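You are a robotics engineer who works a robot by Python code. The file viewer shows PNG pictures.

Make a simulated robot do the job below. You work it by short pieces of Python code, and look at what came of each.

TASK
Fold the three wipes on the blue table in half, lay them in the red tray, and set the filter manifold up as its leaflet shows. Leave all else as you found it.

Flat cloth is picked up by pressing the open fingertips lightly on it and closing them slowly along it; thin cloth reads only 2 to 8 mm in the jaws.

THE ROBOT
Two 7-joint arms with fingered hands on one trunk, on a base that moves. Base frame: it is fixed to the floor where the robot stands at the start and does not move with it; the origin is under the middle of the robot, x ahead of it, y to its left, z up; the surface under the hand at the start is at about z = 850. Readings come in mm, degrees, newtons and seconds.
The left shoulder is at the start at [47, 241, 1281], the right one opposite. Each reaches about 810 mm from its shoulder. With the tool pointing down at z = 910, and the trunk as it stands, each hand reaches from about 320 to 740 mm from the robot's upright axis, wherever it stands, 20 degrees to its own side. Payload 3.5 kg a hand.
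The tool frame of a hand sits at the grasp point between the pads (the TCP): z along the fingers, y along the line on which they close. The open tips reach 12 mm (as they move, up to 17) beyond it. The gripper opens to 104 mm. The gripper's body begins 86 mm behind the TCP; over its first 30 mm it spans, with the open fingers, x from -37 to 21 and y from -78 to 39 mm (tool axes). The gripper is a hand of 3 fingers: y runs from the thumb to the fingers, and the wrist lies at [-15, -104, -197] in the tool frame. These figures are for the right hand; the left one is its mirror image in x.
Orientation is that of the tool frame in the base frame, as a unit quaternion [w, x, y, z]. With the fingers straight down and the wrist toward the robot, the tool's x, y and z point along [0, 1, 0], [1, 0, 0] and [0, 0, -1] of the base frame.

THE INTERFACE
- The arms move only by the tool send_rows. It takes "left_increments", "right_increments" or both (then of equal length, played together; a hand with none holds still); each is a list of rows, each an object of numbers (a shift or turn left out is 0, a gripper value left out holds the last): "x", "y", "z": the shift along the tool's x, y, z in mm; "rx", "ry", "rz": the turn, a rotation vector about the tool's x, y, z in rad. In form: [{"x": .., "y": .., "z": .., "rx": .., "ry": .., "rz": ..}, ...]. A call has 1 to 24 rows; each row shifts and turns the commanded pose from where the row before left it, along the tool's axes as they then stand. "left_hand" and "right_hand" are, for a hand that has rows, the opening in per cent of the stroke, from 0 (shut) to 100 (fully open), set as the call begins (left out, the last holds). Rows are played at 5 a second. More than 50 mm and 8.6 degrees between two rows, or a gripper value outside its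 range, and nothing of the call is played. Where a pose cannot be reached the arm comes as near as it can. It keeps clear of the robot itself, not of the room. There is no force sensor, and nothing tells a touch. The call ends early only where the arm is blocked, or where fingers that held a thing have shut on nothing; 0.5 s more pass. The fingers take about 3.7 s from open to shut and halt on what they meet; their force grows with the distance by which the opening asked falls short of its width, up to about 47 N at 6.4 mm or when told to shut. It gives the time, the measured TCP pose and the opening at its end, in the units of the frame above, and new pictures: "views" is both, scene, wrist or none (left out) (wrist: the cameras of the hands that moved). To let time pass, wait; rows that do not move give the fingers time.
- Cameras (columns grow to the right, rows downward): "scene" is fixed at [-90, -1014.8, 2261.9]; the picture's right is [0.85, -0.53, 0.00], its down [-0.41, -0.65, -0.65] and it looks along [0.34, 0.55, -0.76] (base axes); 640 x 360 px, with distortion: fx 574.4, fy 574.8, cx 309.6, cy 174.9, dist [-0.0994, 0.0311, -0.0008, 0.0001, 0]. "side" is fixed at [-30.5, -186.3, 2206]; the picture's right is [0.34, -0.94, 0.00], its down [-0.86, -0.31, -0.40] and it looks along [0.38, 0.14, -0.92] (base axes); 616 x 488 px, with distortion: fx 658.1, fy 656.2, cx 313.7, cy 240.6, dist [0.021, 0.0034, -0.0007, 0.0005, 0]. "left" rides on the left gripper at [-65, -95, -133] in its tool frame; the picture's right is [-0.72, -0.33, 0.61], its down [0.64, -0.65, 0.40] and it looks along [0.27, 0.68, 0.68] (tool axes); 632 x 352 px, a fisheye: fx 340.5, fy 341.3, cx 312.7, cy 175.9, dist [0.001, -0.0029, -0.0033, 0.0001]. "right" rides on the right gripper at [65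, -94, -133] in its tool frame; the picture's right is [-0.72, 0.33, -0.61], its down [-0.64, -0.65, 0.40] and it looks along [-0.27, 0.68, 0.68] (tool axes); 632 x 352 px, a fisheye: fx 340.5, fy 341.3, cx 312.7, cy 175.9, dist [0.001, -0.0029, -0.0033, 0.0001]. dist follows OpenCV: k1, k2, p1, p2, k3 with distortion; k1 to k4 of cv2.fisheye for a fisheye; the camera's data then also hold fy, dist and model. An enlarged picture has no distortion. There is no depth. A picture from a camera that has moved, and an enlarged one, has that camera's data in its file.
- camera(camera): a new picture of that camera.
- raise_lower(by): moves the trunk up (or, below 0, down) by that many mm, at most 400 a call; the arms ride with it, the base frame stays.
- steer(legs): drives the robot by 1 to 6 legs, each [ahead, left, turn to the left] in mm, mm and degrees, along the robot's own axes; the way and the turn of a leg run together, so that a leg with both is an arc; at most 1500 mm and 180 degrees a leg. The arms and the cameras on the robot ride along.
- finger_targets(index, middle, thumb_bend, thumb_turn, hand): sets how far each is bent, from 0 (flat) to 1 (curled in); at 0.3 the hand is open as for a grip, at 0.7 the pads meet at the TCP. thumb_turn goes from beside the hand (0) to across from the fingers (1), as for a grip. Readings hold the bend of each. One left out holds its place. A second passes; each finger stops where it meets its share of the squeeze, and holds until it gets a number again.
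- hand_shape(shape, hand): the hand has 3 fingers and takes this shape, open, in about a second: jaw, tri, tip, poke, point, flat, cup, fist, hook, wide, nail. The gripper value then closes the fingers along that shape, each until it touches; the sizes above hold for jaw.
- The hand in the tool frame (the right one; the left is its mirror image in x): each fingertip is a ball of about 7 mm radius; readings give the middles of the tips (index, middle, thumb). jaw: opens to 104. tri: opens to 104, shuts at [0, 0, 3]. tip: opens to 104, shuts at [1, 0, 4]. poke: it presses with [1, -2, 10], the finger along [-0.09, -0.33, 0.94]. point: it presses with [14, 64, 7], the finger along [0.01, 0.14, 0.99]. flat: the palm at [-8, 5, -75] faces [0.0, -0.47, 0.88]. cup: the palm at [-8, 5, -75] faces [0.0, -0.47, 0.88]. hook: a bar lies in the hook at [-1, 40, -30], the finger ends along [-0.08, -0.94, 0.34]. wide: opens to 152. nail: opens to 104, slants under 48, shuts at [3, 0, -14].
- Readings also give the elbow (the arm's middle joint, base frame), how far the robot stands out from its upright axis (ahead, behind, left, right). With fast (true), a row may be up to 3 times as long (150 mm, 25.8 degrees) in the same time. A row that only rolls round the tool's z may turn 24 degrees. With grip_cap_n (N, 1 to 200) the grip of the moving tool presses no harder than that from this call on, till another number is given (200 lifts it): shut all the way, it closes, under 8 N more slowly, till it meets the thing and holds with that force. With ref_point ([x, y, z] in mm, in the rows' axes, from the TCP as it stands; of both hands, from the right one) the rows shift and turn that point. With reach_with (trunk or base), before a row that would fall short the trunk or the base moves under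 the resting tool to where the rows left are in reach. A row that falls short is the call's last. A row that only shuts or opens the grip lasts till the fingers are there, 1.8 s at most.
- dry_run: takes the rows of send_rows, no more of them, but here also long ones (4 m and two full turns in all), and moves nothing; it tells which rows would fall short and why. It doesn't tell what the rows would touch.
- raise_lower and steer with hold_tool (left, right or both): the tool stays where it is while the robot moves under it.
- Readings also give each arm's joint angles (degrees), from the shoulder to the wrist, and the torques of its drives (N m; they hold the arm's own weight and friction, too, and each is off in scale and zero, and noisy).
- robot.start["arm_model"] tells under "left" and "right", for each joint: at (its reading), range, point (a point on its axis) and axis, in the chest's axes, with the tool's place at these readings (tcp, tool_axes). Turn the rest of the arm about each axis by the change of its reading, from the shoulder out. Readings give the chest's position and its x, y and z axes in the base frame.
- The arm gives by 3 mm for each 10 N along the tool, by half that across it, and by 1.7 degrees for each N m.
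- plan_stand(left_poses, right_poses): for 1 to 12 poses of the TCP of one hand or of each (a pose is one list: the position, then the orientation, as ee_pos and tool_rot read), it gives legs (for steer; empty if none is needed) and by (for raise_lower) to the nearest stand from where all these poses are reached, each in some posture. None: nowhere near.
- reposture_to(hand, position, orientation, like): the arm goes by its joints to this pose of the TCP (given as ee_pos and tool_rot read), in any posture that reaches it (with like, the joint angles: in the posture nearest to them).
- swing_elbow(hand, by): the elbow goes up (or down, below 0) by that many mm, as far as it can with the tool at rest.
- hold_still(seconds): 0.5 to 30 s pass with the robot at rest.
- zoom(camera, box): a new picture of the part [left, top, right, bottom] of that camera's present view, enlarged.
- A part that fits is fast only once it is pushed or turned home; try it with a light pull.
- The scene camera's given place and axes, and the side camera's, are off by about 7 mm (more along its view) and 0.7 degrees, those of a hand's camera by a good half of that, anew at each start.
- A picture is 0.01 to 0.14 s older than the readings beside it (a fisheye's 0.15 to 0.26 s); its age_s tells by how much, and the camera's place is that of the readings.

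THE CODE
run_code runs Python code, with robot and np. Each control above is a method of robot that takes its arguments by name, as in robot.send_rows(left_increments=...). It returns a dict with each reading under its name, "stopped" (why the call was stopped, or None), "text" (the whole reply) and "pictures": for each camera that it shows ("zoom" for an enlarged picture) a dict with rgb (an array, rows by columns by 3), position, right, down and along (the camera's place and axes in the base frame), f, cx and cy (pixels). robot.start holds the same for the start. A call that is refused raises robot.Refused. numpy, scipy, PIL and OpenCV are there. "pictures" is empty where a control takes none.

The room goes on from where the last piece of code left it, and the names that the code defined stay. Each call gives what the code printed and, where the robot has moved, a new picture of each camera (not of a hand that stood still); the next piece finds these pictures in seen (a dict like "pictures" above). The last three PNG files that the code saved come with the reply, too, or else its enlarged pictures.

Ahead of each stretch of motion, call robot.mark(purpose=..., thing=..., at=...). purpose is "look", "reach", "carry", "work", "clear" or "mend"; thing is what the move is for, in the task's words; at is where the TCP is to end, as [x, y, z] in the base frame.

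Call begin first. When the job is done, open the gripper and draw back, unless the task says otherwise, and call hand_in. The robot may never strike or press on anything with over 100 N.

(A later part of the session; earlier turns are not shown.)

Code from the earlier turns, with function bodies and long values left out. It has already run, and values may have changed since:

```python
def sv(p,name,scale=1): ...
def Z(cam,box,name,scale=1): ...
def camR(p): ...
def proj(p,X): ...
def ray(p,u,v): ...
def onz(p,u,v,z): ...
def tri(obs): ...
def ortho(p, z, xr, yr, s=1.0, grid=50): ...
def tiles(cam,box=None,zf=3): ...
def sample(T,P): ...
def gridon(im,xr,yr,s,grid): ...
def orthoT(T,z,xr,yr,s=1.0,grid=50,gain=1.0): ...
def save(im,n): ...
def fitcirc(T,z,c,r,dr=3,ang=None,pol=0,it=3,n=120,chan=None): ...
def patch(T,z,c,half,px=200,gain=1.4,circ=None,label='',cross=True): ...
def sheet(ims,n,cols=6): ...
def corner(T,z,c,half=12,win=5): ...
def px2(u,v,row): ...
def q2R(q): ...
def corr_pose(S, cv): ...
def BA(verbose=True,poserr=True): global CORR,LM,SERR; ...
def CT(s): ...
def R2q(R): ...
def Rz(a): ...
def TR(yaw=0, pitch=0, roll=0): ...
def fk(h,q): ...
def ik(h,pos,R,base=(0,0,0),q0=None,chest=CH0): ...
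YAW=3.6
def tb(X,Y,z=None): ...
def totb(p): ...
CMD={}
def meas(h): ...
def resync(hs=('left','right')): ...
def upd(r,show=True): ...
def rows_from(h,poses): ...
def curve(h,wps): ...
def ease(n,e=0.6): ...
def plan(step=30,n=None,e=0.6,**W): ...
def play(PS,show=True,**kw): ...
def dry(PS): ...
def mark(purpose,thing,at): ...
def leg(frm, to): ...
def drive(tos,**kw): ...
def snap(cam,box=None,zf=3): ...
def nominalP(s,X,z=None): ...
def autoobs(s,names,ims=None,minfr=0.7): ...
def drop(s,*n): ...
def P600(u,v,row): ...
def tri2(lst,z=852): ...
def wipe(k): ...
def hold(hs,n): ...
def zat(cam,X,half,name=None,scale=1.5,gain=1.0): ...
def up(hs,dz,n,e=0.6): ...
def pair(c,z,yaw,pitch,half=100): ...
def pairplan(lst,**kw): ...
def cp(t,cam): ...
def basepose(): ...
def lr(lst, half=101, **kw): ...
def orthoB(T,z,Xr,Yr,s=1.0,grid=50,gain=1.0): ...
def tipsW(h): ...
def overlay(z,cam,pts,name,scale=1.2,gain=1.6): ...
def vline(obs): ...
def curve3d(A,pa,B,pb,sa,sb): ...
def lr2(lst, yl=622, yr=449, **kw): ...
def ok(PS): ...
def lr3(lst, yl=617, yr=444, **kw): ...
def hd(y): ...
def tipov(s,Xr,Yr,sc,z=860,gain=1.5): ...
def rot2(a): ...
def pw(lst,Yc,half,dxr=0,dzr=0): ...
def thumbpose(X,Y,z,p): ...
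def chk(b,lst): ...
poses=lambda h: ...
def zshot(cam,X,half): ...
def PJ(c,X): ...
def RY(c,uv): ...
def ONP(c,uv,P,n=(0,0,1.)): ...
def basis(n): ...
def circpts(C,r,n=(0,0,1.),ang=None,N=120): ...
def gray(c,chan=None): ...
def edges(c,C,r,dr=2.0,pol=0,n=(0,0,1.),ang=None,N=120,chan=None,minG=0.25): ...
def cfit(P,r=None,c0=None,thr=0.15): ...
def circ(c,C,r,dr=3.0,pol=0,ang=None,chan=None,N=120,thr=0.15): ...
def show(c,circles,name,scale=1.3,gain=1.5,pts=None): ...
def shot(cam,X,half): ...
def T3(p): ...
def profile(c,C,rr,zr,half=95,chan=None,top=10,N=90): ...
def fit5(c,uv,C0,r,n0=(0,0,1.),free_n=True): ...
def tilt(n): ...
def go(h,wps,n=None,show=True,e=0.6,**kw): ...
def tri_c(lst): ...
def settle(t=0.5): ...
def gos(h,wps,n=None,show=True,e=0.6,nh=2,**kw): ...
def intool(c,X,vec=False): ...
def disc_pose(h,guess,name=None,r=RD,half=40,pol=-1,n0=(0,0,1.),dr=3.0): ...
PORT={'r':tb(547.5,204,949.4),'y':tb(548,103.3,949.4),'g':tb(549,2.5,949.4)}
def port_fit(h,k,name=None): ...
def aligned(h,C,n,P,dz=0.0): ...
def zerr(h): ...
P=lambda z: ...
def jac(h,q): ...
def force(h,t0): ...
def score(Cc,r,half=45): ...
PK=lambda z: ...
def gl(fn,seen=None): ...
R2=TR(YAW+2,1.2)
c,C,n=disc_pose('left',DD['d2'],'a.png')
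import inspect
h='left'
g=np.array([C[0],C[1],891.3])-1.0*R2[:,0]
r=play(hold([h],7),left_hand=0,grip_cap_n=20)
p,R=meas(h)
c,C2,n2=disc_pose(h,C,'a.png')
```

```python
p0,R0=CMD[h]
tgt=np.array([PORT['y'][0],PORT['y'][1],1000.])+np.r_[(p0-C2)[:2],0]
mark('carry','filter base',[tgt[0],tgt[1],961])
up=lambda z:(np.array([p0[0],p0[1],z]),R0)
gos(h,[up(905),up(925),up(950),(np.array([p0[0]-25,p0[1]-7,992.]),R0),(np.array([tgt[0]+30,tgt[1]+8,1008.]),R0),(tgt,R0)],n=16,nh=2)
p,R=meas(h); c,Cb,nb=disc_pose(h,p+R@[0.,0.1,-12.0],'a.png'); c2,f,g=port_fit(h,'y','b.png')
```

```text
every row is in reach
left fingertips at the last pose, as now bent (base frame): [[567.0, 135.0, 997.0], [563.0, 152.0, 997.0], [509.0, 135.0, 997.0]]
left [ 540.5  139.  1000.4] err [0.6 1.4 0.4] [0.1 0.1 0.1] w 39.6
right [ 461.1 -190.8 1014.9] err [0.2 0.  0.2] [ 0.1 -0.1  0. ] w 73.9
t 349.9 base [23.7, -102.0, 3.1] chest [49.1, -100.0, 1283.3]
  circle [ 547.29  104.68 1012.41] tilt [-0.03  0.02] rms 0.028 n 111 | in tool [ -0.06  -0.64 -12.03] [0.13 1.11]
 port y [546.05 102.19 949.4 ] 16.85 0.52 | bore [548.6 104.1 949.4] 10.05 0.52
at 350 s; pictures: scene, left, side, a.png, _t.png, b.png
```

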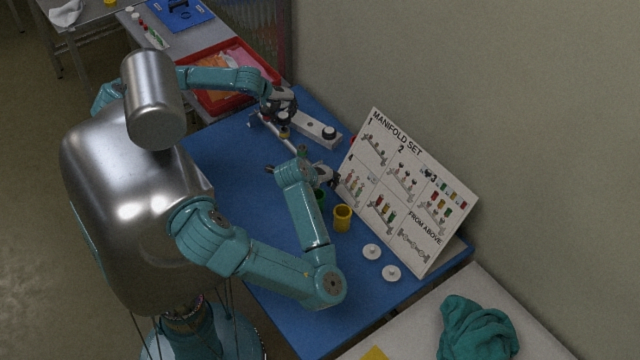

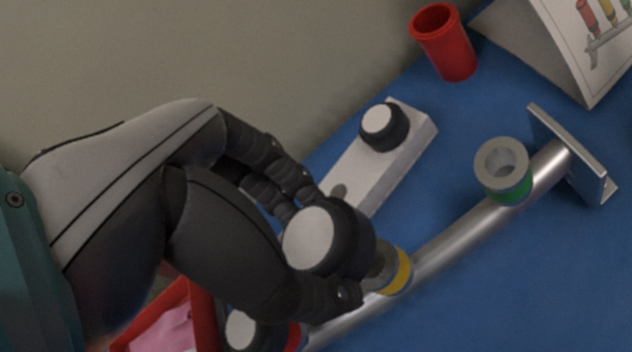

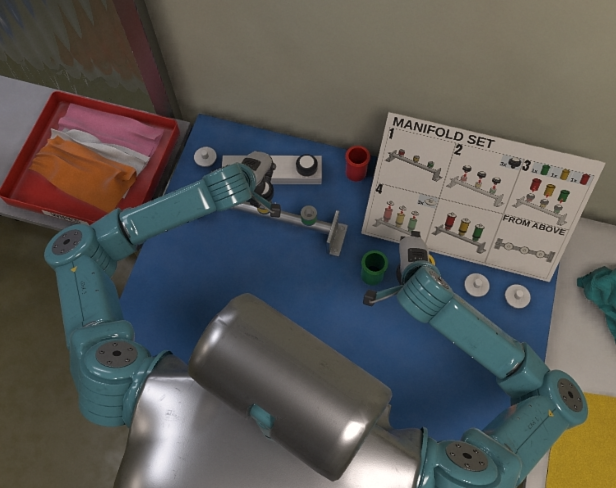

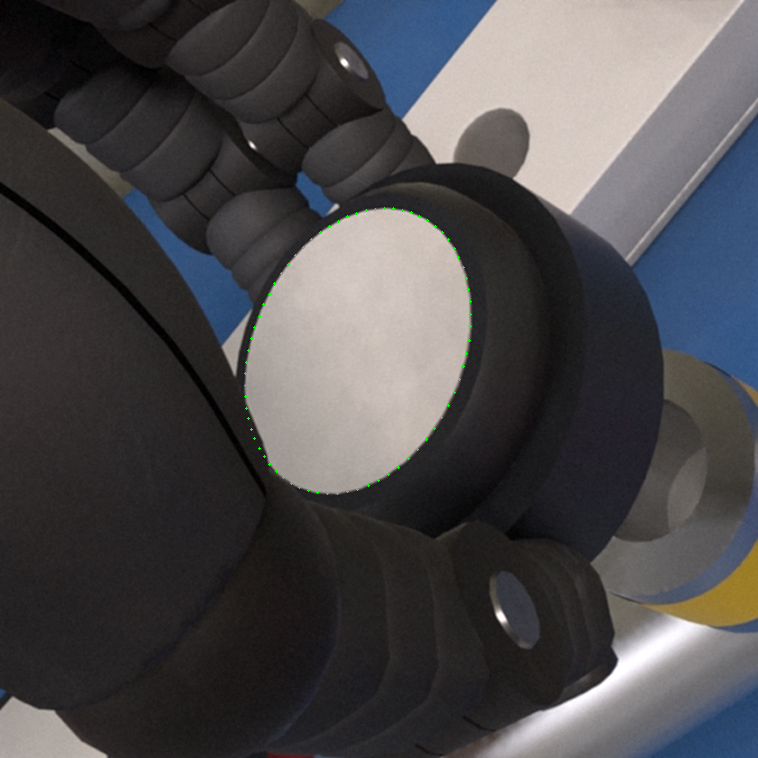

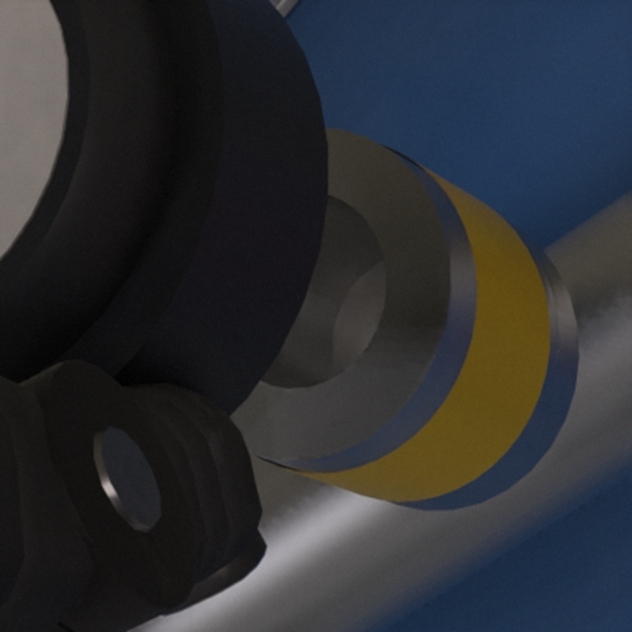

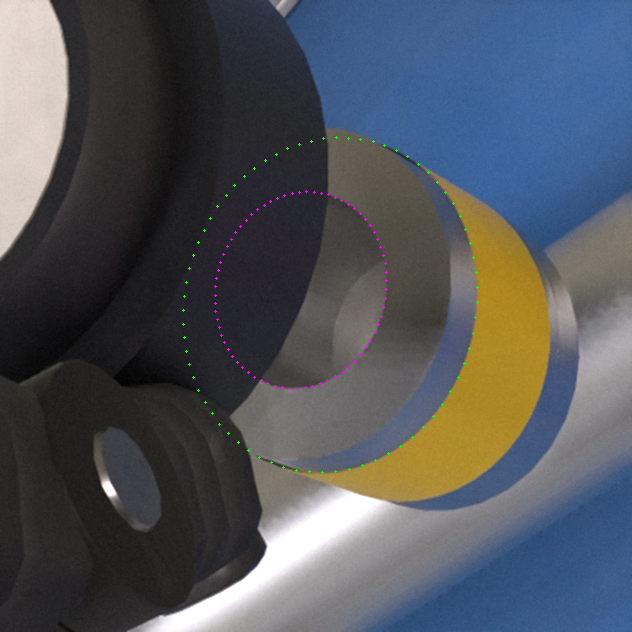

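```python
c3,f3,g3=port_fit(h,'g','c.png')
c4,D3,n3=disc_pose(h,tb(692,52,903.9),'b.png',dr=6)
PORT['y']=np.array(tb(548.3,103.9,949.4))
pa,Ra=aligned(h,Cb,nb,PORT['y'])
mark('carry','filter base',[pa[0],pa[1],961])
dn=lambda z:(np.array([pa[0],pa[1],z]),Ra)
gos(h,[dn(985),dn(972),dn(960.5)],n=10,nh=2)
p,R=meas(h); c,Cb2,nb2=disc_pose(h,p+R@[0.,-0.6,-12.0],'a.png')
```

```text
port g [548.96   3.72 949.4 ] 17.05 0.98 | bore [548.97   3.72 949.4 ] 10.07 0.69
  circle [693.82  51.75 902.77] tilt [-0.09 -0.08] rms 0.025 n 120 | in tool [-58.47 141.67 100.36] [0.02 1.05]
every row is in reach
left fingertips at the last pose, as now bent (base frame): [[568.0, 134.0, 958.0], [564.0, 151.0, 958.0], [509.0, 135.0, 958.0]]
left [541.6 137.7 961.8] err [0.6 0.8 1.3] [0.1 0.  0.1] w 39.6
right [ 460.9 -190.8 1015. ] err [0.  0.  0.3] [ 0.  -0.2 -0. ] w 73.9
t 352.4 base [23.7, -102.0, 3.1] chest [48.8, -100.0, 1283.4]
  circle [548.48 103.63 973.71] tilt [-0.04 -0.16] rms 0.026 n 111 | in tool [  0.25  -0.45 -11.92] [-0.05  1.09]
at 352 s; pictures: scene, left, side, b.png, _t.png, a.png
```

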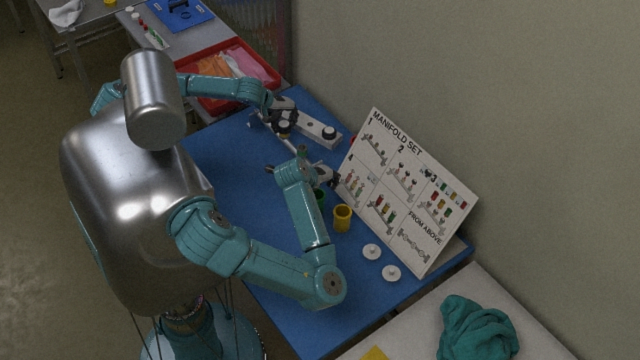

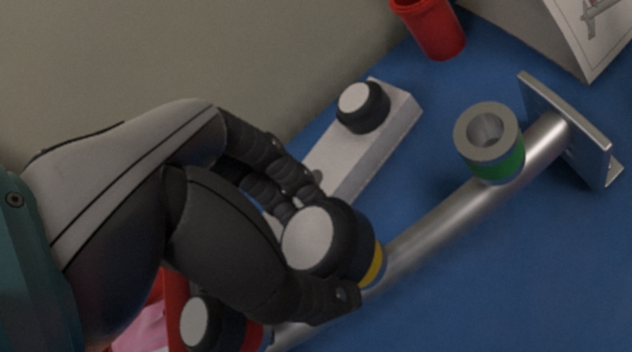

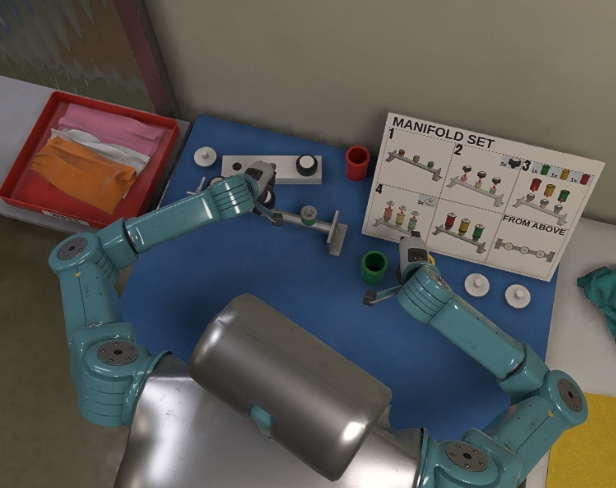

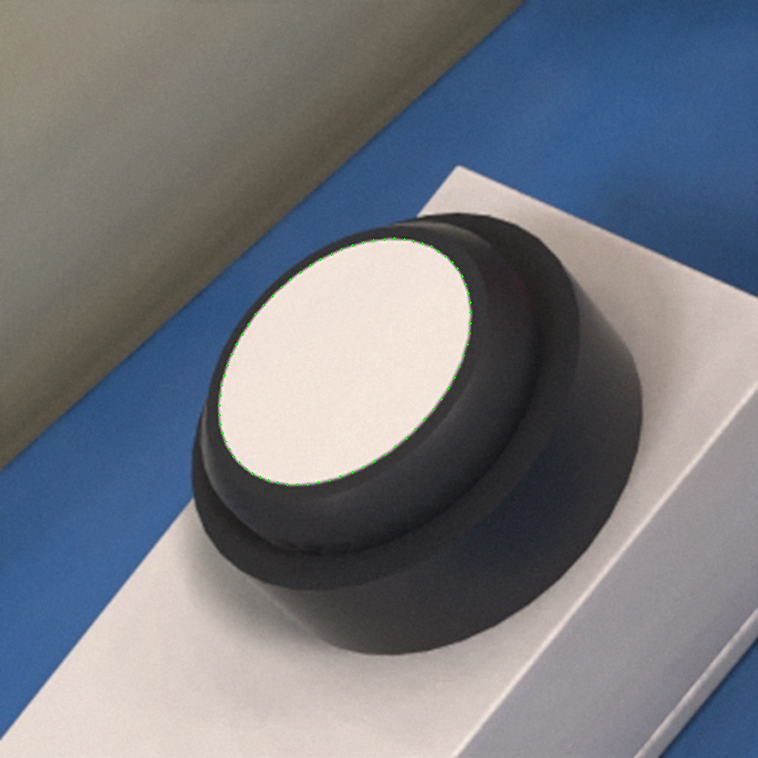

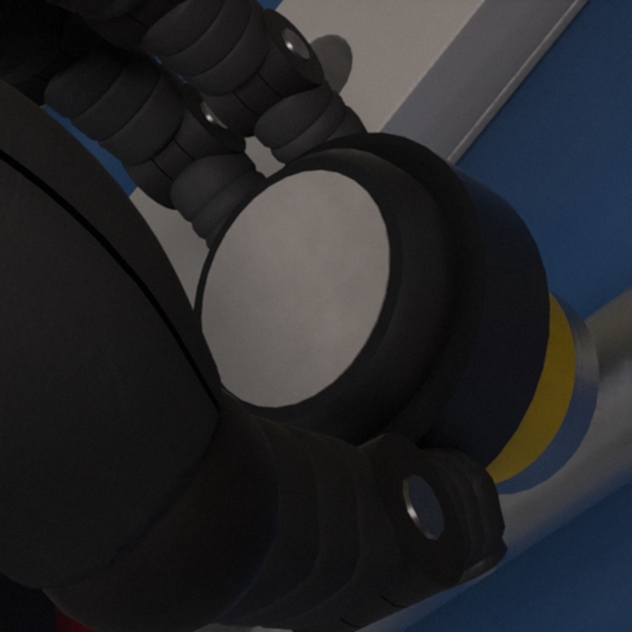

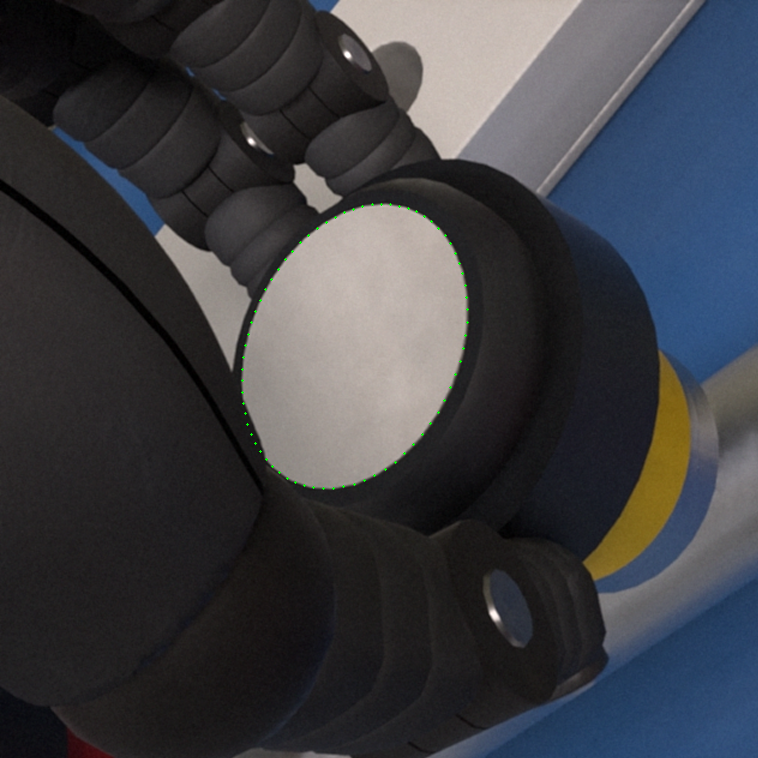

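```python
SEAT={'y':Cb2.copy()}
PORT['g']=np.array(tb(548.8,3.7,949.4))
p0,R0=CMD[h]
mark('clear','filter base',[p0[0],p0[1],1000])
play(hold([h],3),left_hand=72,show=False)
R3=TR(YAW-8,1.2)
d3=np.array(tb(693.2,52.4,903.8))
mark('reach','filter base',[d3[0],d3[1],891.3])
Rm=TR(YAW-3,1.2)
gos(h,[(np.array([p0[0],p0[1],985.]),R0),(np.array(tb(575,96,1003)),R0),(np.array(tb(650,70,990)),Rm),(np.array(tb(690,54,955)),R3),(np.array([d3[0],d3[1],925.]),R3)],n=14,nh=2)
c4,D3,n3=disc_pose(h,d3,'a.png',dr=4)
```

```text
every row is in reach
left fingertips at the last pose, as now bent (base frame): [[733.0, 87.0, 923.0], [735.0, 104.0, 923.0], [644.0, 100.0, 922.0]]
left [688.8  96.5 925.6] err [0.3 0.7 0.6] [-0.1  0.1 -0.2] w 76.2
right [ 460.9 -190.7 1015. ] err [0.  0.1 0.3] [ 0.  -0.2 -0. ] w 73.9
t 357.5 base [23.7, -102.0, 3.1] chest [48.9, -99.8, 1283.2]
  circle [692.91  52.14 903.59] tilt [-0.12 -0.16] rms 0.023 n 120 | in tool [-0.95 -0.89 22.  ] [-0.3   1.04]
at 358 s; pictures: scene, left, side, _t.png, a.png
```

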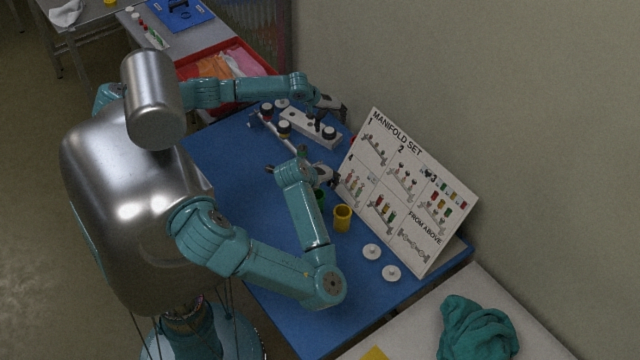

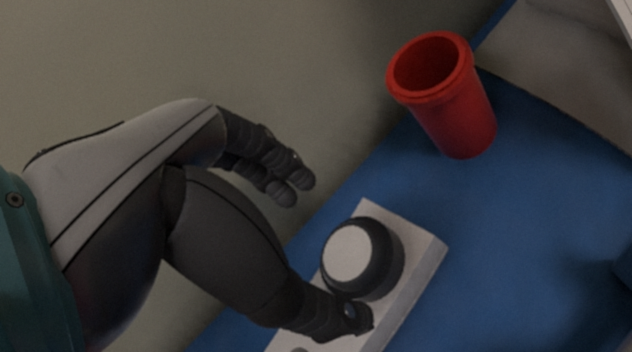

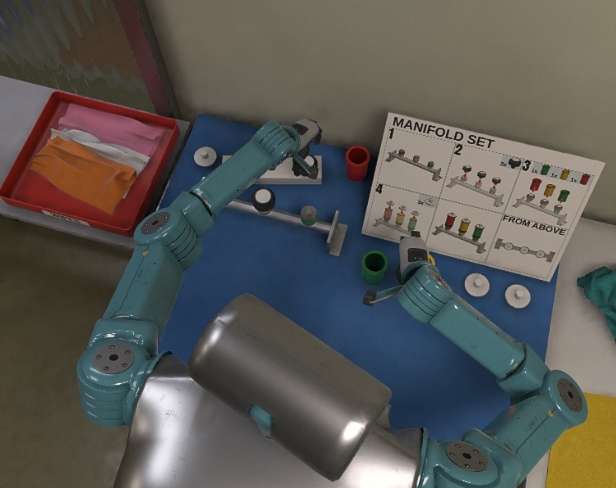

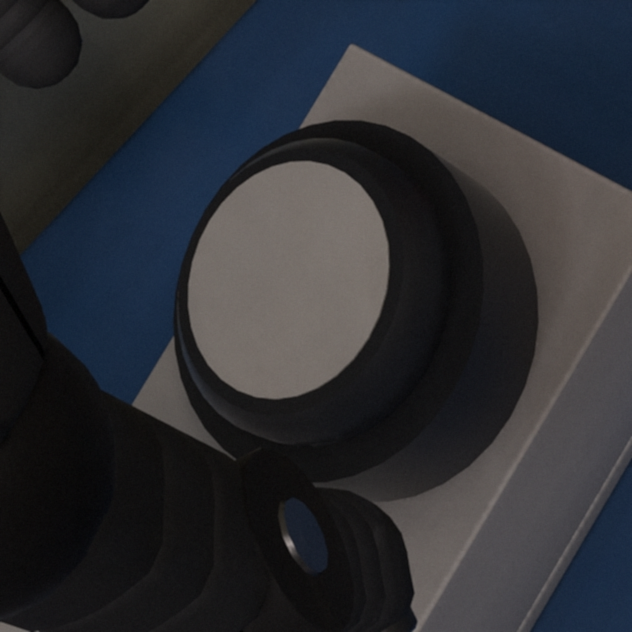

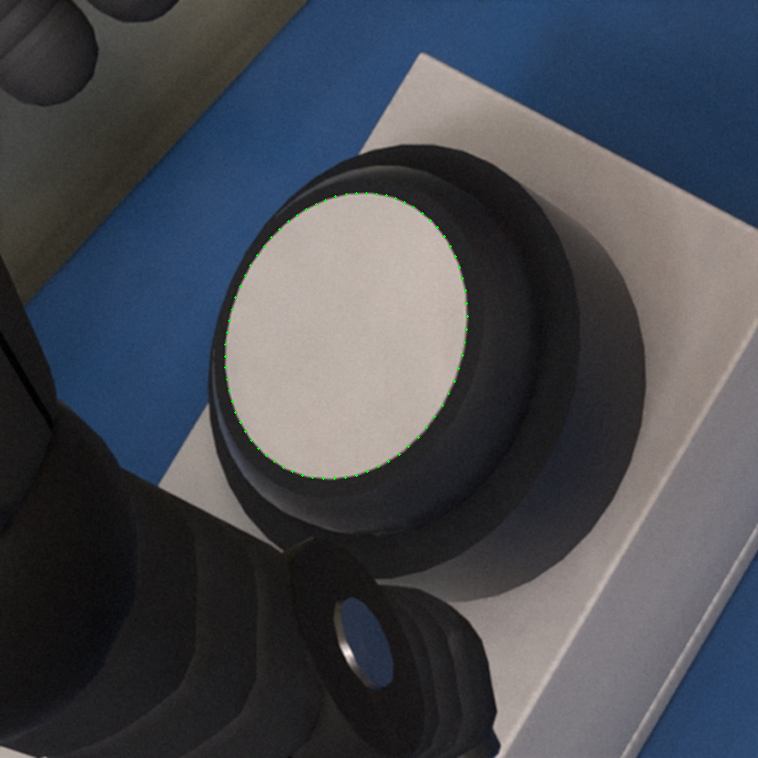

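```python
try:
    cr,CR,nR=disc_pose(h,tb(725,-62,925),'c.png',r=21.0,half=50,pol=1,dr=6)
except Exception as ex: print('cup',ex)
g=np.array([D3[0],D3[1],891.3])-1.2*R3[:,0]; g[2]=891.3
mark('reach','filter base',g)
gos(h,[(np.array([g[0],g[1],910.]),R3),(g,R3)],n=5,nh=1,show=False)
r=play(hold([h],7),left_hand=0,grip_cap_n=20)
p,R=meas(h); c,C3,n3=disc_pose(h,D3,None)
assert 36<r['left_gripper_width']<46 and np.hypot(*(C3-p)[:2])<3
p0,R0=CMD[h]
tgt=np.array([PORT['g'][0],PORT['g'][1],1000.])+np.r_[(p0-C3)[:2],0]
mark('carry','filter base',[tgt[0],tgt[1],961])
up=lambda z:(np.array([p0[0],p0[1],z]),R0)
gos(h,[up(905),up(925),up(950),(np.array([p0[0]-25,p0[1]-9,992.]),R0),(np.array([tgt[0]+30,tgt[1]+11,1008.]),R0),(tgt,R0)],n=16,nh=2)
p,R=meas(h); c,Cb,nb=disc_pose(h,p+R@[0.,0.1,-12.0],'a.png'); c2,f,g=port_fit(h,'g','b.png')
```

```text
circle [727.58 -57.82 924.56] tilt [ 0.09 -0.02] rms 0.036 n 120 | in tool [-104.87   49.55    2.23] [-0.12  1.24]
every row is in reach
left fingertips at the last pose, as now bent (base frame): [[733.0, 85.0, 889.0], [734.0, 102.0, 889.0], [644.0, 98.0, 888.0]]
left [688.7  94.7 892.5] err [0.5 0.4 1.2] [-0.1  0.1 -0.2] w 40.3
right [ 460.9 -190.8 1014.9] err [0.  0.  0.2] [ 0.1 -0.1  0. ] w 73.9
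t 362.0 base [23.7, -102.0, 3.1] chest [49.0, -100.0, 1283.2]
  circle [693.28  51.3  904.33] tilt [-0.02 -0.82] rms 0.029 n 110 | in tool [  0.     0.22 -11.83] [-0.94  1.24]
every row is in reach
left fingertips at the last pose, as now bent (base frame): [[573.0, 31.0, 997.0], [573.0, 48.0, 997.0], [515.0, 41.0, 997.0]]
left [ 547.1   39.1 1000.9] err [0.1 1.3 0.9] [-0.  -0.  -0.2] w 39.6
right [ 461.  -190.7 1014.9] err [0.1 0.1 0.2] [ 0.1 -0.1  0. ] w 73.9
t 365.7 base [23.7, -102.0, 3.1] chest [49.0, -99.9, 1283.7]
  circle [ 548.24    4.85 1012.43] tilt [-0.25 -0.28] rms 0.03 n 110 | in tool [  0.14  -0.01 -11.53] [-0.35  1.01]
 port g [548.59   4.19 949.4 ] 17.05 0.48 | bore [548.57   4.09 949.4 ] 10.04 0.5
at 366 s; pictures: scene, left, side, a.png, _t.png, b.png
```

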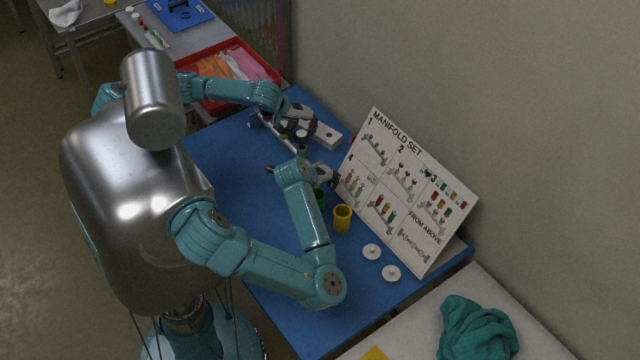

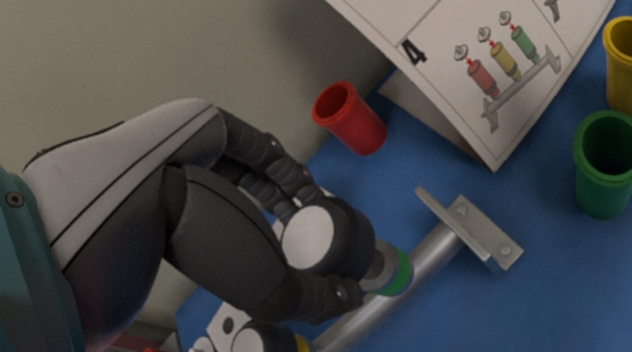

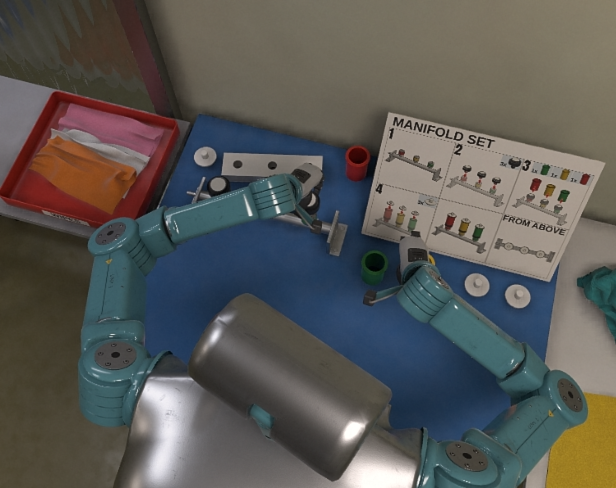

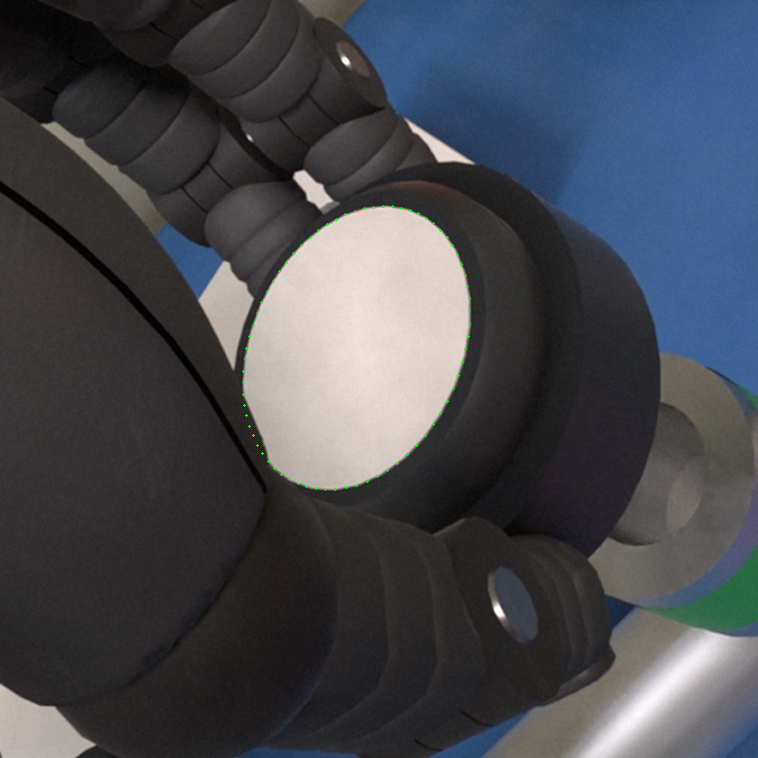

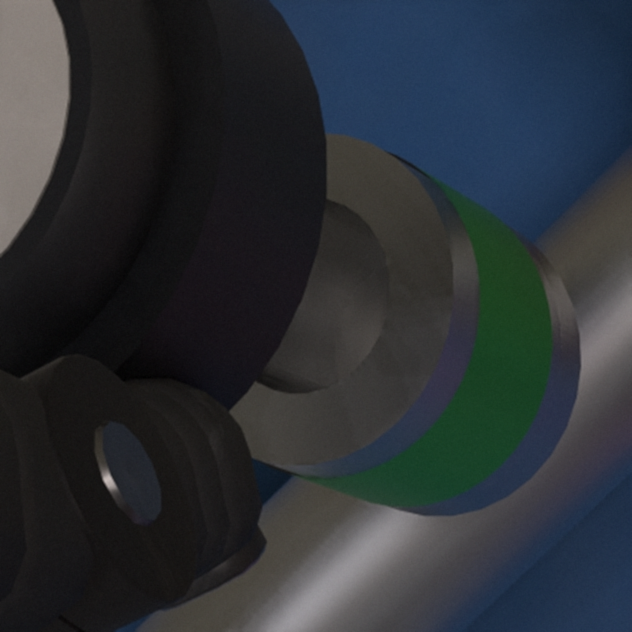

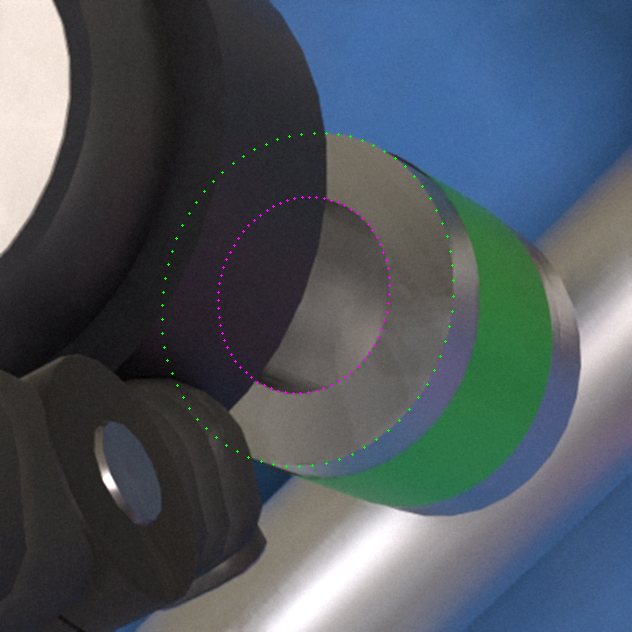

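```python
PORT['g']=np.array(tb(548.7,3.9,949.4))
# free pictures from here: green cup, card
try:
    cg,CG,nG=disc_pose(h,tb(488.3,-161.5,925),None,r=21.0,half=45,pol=1,dr=5)
except Exception as ex: print('cup',ex)
zat('left',tb(690,-100,900),130,'b.png',gain=1.5)
pa,Ra=aligned(h,Cb,nb,PORT['g'])
mark('carry','filter base',[pa[0],pa[1],961])
dn=lambda z:(np.array([pa[0],pa[1],z]),Ra)
gos(h,[dn(985),dn(972),dn(960.7)],n=10,nh=2)
p,R=meas(h); c,Cb2,nb2=disc_pose(h,p+R@[0.,-0.,-11.6],None)
Z('side',[360,100,610,290],'c.png',1.5)
```

```text
circle [ 487.79 -157.19  924.64] tilt [ 0.35 -0.24] rms 0.034 n 102 | in tool [-168.83  -38.53   75.55] [-0.22  1.6 ]
every row is in reach
left fingertips at the last pose, as now bent (base frame): [[573.0, 29.0, 958.0], [574.0, 47.0, 958.0], [516.0, 40.0, 958.0]]
left [547.8  38.1 962.2] err [0.4 1.3 1.5] [ 0.2 -0.2 -0.2] w 39.6
right [ 461.  -190.8 1014.9] err [0.1 0.  0.2] [ 0.  -0.2 -0. ] w 73.9
t 368.2 base [23.7, -102.0, 3.1] chest [48.9, -100.0, 1283.7]
  circle [549.02   3.72 973.61] tilt [-0.38 -0.19] rms 0.037 n 106 | in tool [  0.05   0.12 -11.41] [-0.36  0.79]
at 368 s; pictures: scene, left, side, b.png, _t.png, c.png
```

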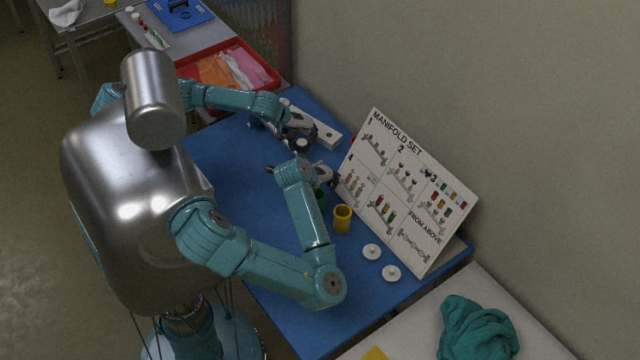

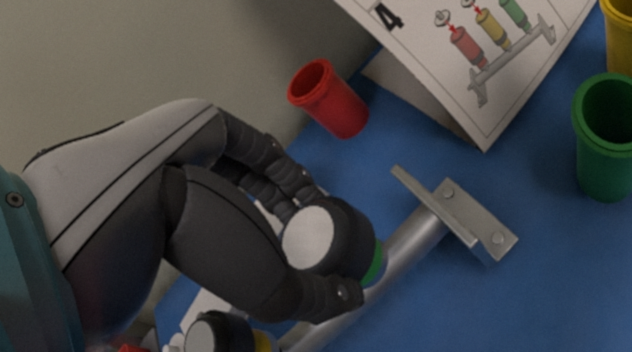

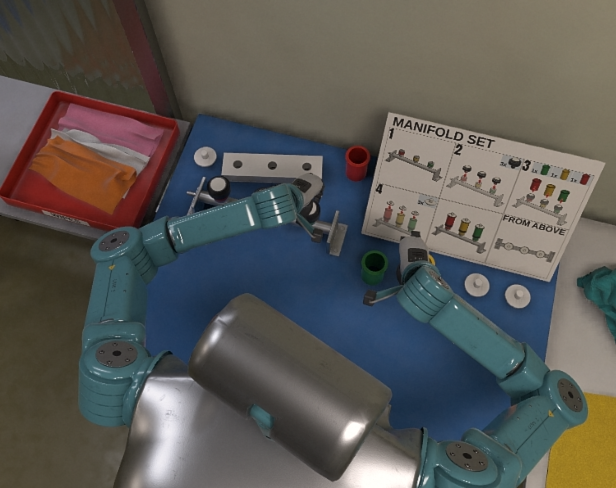

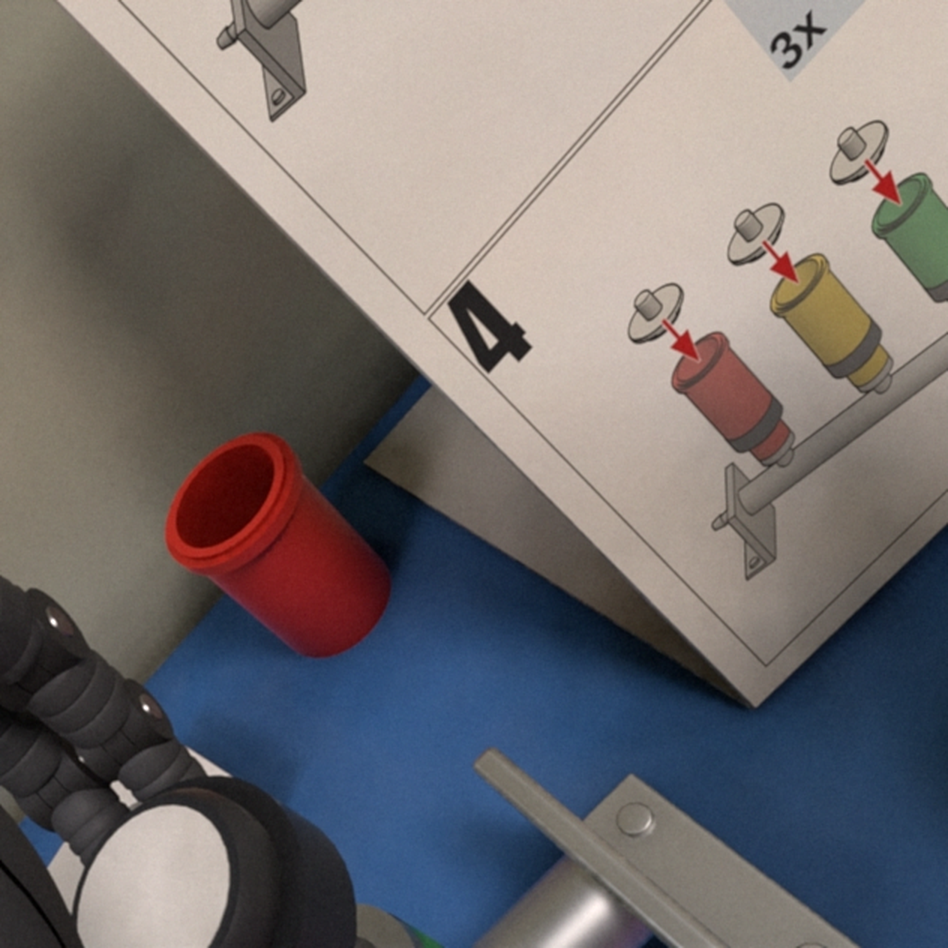

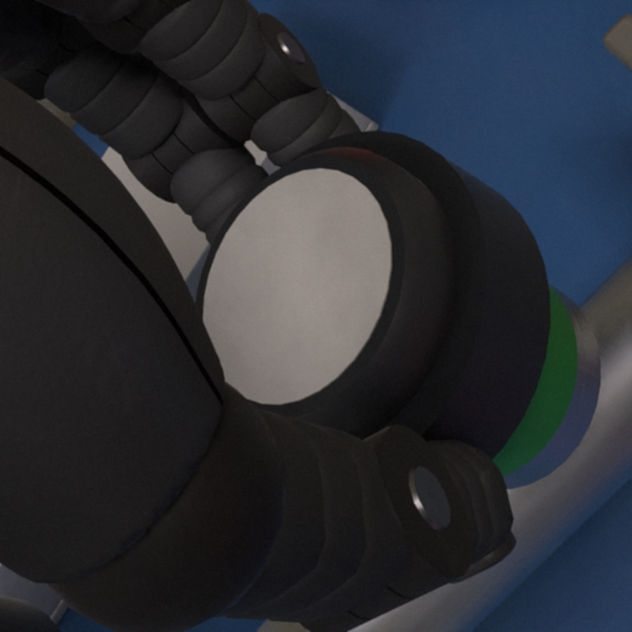

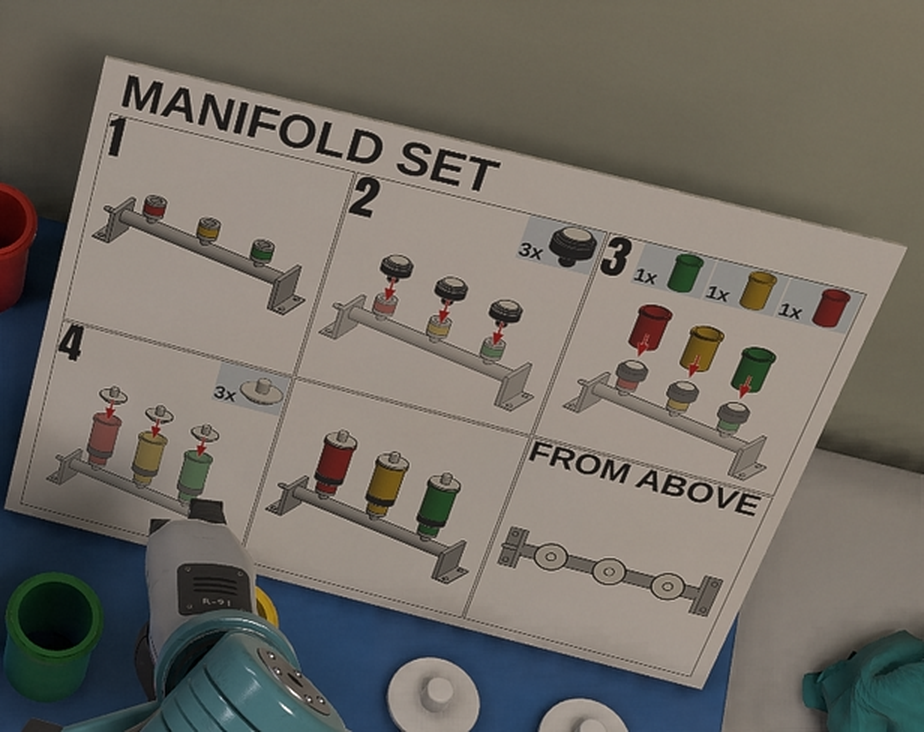

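```python
SEAT['g']=Cb2.copy()
cA=shot('left',tb(700,-90,880),130)
from PIL import Image
Image.fromarray(np.clip(cA['rgb']*1.6,0,255).astype(np.uint8)).resize((1264,1264),Image.LANCZOS).save('a.png')
print(cA['rgb'].shape, cA.keys())
```

```text
(632, 632, 3) dict_keys(['position', 'right', 'down', 'along', 'f', 'cx', 'cy', 'age_s', 'rgb', 'raw', 'cam', 'tool'])
at 368 s; pictures: _t.png, a.png
```

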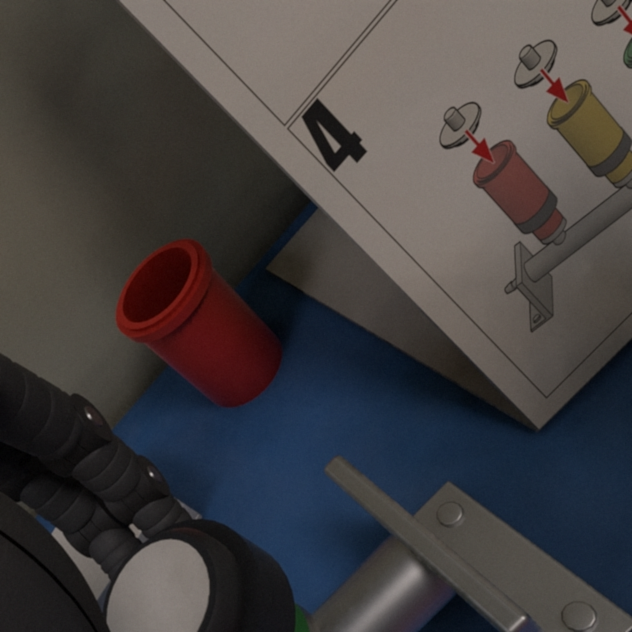

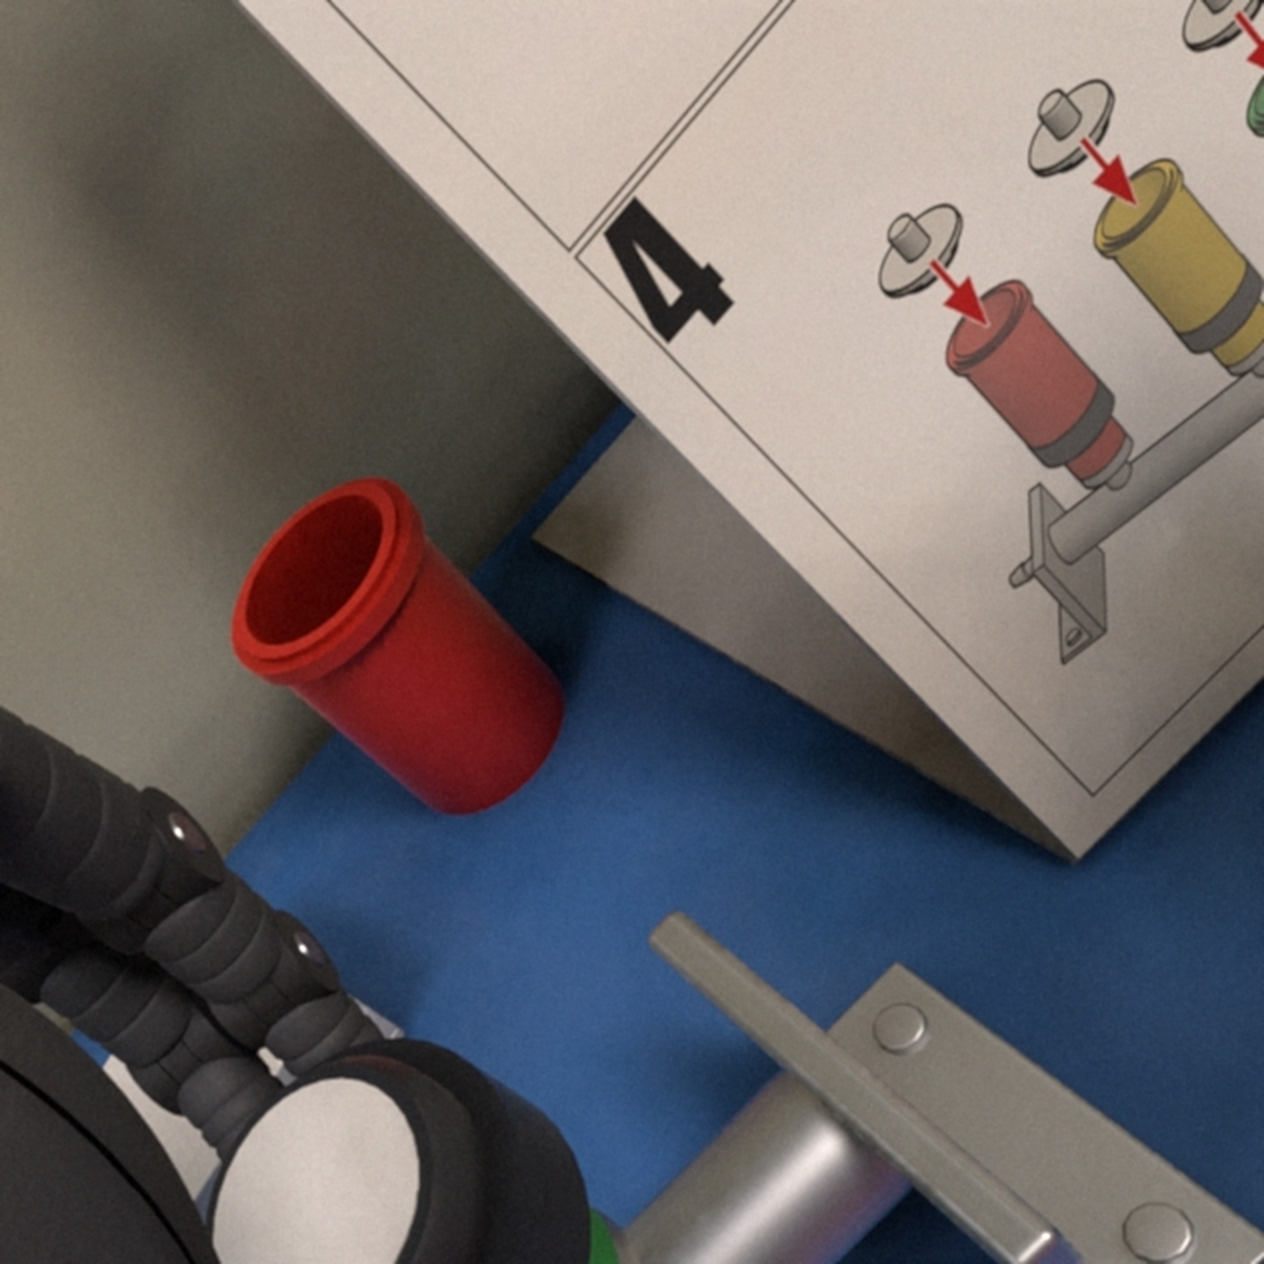

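```python
pts=np.array([[1076,862],[533,538],[636,415],[228,858],[472,578],[620,407]])/2
for P in ONP(cA,pts,[0,0,850.]): print(T3(P))
# card's side edge: intersect with the vertical plane through foot's edge
A,B=ONP(cA,pts[:2],[0,0,850.]); nn=np.cross(B-A,[0,0,1.]); nn/=np.linalg.norm(nn)
E=ONP(cA,np.array([[240,2],[610,388]])/2,A,nn); print([T3(e) for e in E])
# top corner of card from side camera
ps=robot.camera(camera='side')['pictures']['side']; cs=cp(ps,'side')
print(T3(ONP(cs,np.array([[388.5,112.5]]),A,nn)[0]))
b=(23.7,-102,3.1)
for yw in (-15,-25,-35):
  for pt in (8,15,22,30):
    R=TR(YAW+yw,pt); pos=np.array(tb(727.6,-57.8,903))
    q,e,P=ik('left',pos,R,base=b)
    cam=pos+R@[-65,-95,-133]
    fing=[totb((pos+R@np.array(v,float))[:2]) for v in ([-17,52,4],[18,52,4],[-24,62,-45],[28,62,-45])]
    print(yw,pt,q,e,'cam',T3(cam),'maxX',round(max(f[0] for f in fing)),'minY',round(min(f[1] for f in fing)))
```

```text
[ 578.15 -110.22  850.  ]
[ 770.08 -109.88  850.  ]
[ 771.91 -154.    850.  ]
[779.3   20.97 850.  ]
[779.68 -90.82 850.  ]
[ 780.28 -154.31  850.  ]
[array([ 677.33, -110.05, 1027.35]), array([ 639.77, -110.11,  955.66])]
[ 758.73 -109.9  1068.35]
-15 8 [ 68. -13. -11.  11.   3. -30.   2.] 7.9 cam [ 602.03  -91.45 1021.48] maxX 788 minY -95
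-15 15 [ 59. -12.  -7.  25.  -1. -29.  -0.] 0.0 cam [ 588.89  -87.93 1006.88] maxX 782 minY -93
-15 22 [ 51. -13.  -2.  36.  -3. -26.  -6.] 0.0 cam [577.57 -84.89 990.73] maxX 780 minY -91
-15 30 [ 46. -15.   5.  41.   4. -17. -20.] 0.0 cam [567.07 -82.08 970.68] maxX 778 minY -89
-25 8 [ 68. -11.  -5.  11.  15. -31. -22.] 11.7 cam [ 598.09  -69.13 1021.48] maxX 789 minY -103
-25 15 [ 66. -11.  -1.  12.  20. -25. -31.] 0.7 cam [ 585.77  -63.38 1006.88] maxX 783 minY -100
-25 22 [ 55. -10.  -3.  31.  24. -27. -33.] 0.0 cam [575.15 -58.43 990.73] maxX 780 minY -97
-25 30 [ 49.  -9.  -4.  36.  38. -21. -47.] 0.0 cam [565.3  -53.84 970.68] maxX 778 minY -93
-35 8 [ 69. -10.  -3.  11.  27. -34. -41.] 18.7 cam [ 598.09  -46.47 1021.48] maxX 789 minY -109
-35 15 [ 67. -10.   6.  11.  31. -31. -53.] 9.3 cam [ 586.95  -38.67 1006.88] maxX 783 minY -105
-35 22 [ 65.  -9.  12.  12.  41. -28. -69.] 2.5 cam [577.35 -31.95 990.73] maxX 779 minY -101
-35 30 [ 59. -10.  16.  20.  54. -29. -84.] 0.1 cam [568.45 -25.71 970.68] maxX 776 minY -99
at 368 s; pictures: none, as the robot has not moved
```

```python
p0,R0=CMD[h]
mark('clear','filter base',[p0[0],p0[1],1000])
play(hold([h],3),left_hand=66,show=False)
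RC=TR(YAW-17,16)
hd=Rz(YAW-17)@[1,0,0]
gC=np.array([CR[0],CR[1],903.])-2.0*hd
mark('reach','red cup',gC)
gos(h,[(np.array([p0[0],p0[1],985.]),R0),(np.array(tb(575,-4,1005)),TR(YAW-9,3)),(np.array(tb(660,-33,1005)),TR(YAW-14,11)),(np.array(tb(716,-54,978)),RC),(np.array([gC[0],gC[1],948.]),RC)],n=15,nh=2)
cr,CR2,nR=disc_pose(h,CR,'a.png',r=21.0,half=60,pol=1,dr=4)
print([T3(t) for t in tipsW(h)])
```

```text
every row is in reach
left fingertips at the last pose, as now bent (base frame): [[766.0, -26.0, 957.0], [770.0, -10.0, 957.0], [689.0, -2.0, 935.0]]
left [727.5 -10.8 948.6] err [-0.3  0.8  0.6] [ 0.1  0.2 -0.3] w 70.0
right [ 460.9 -190.7 1015. ] err [0.  0.1 0.3] [ 0.  -0.2 -0. ] w 73.9
t 373.5 base [23.7, -102.0, 3.1] chest [48.9, -99.9, 1283.8]
  circle [727.8  -58.28 924.88] tilt [-0.01 -0.03] rms 0.046 n 106 | in tool [-1.02 -3.72 23.6 ] [-0.02 15.6 ]
[array([762.56, -74.42, 955.99]), array([767.91, -57.86, 956.05]), array([687.06, -44.42, 934.12])]
at 374 s; pictures: scene, left, side, _t.png, a.png
```

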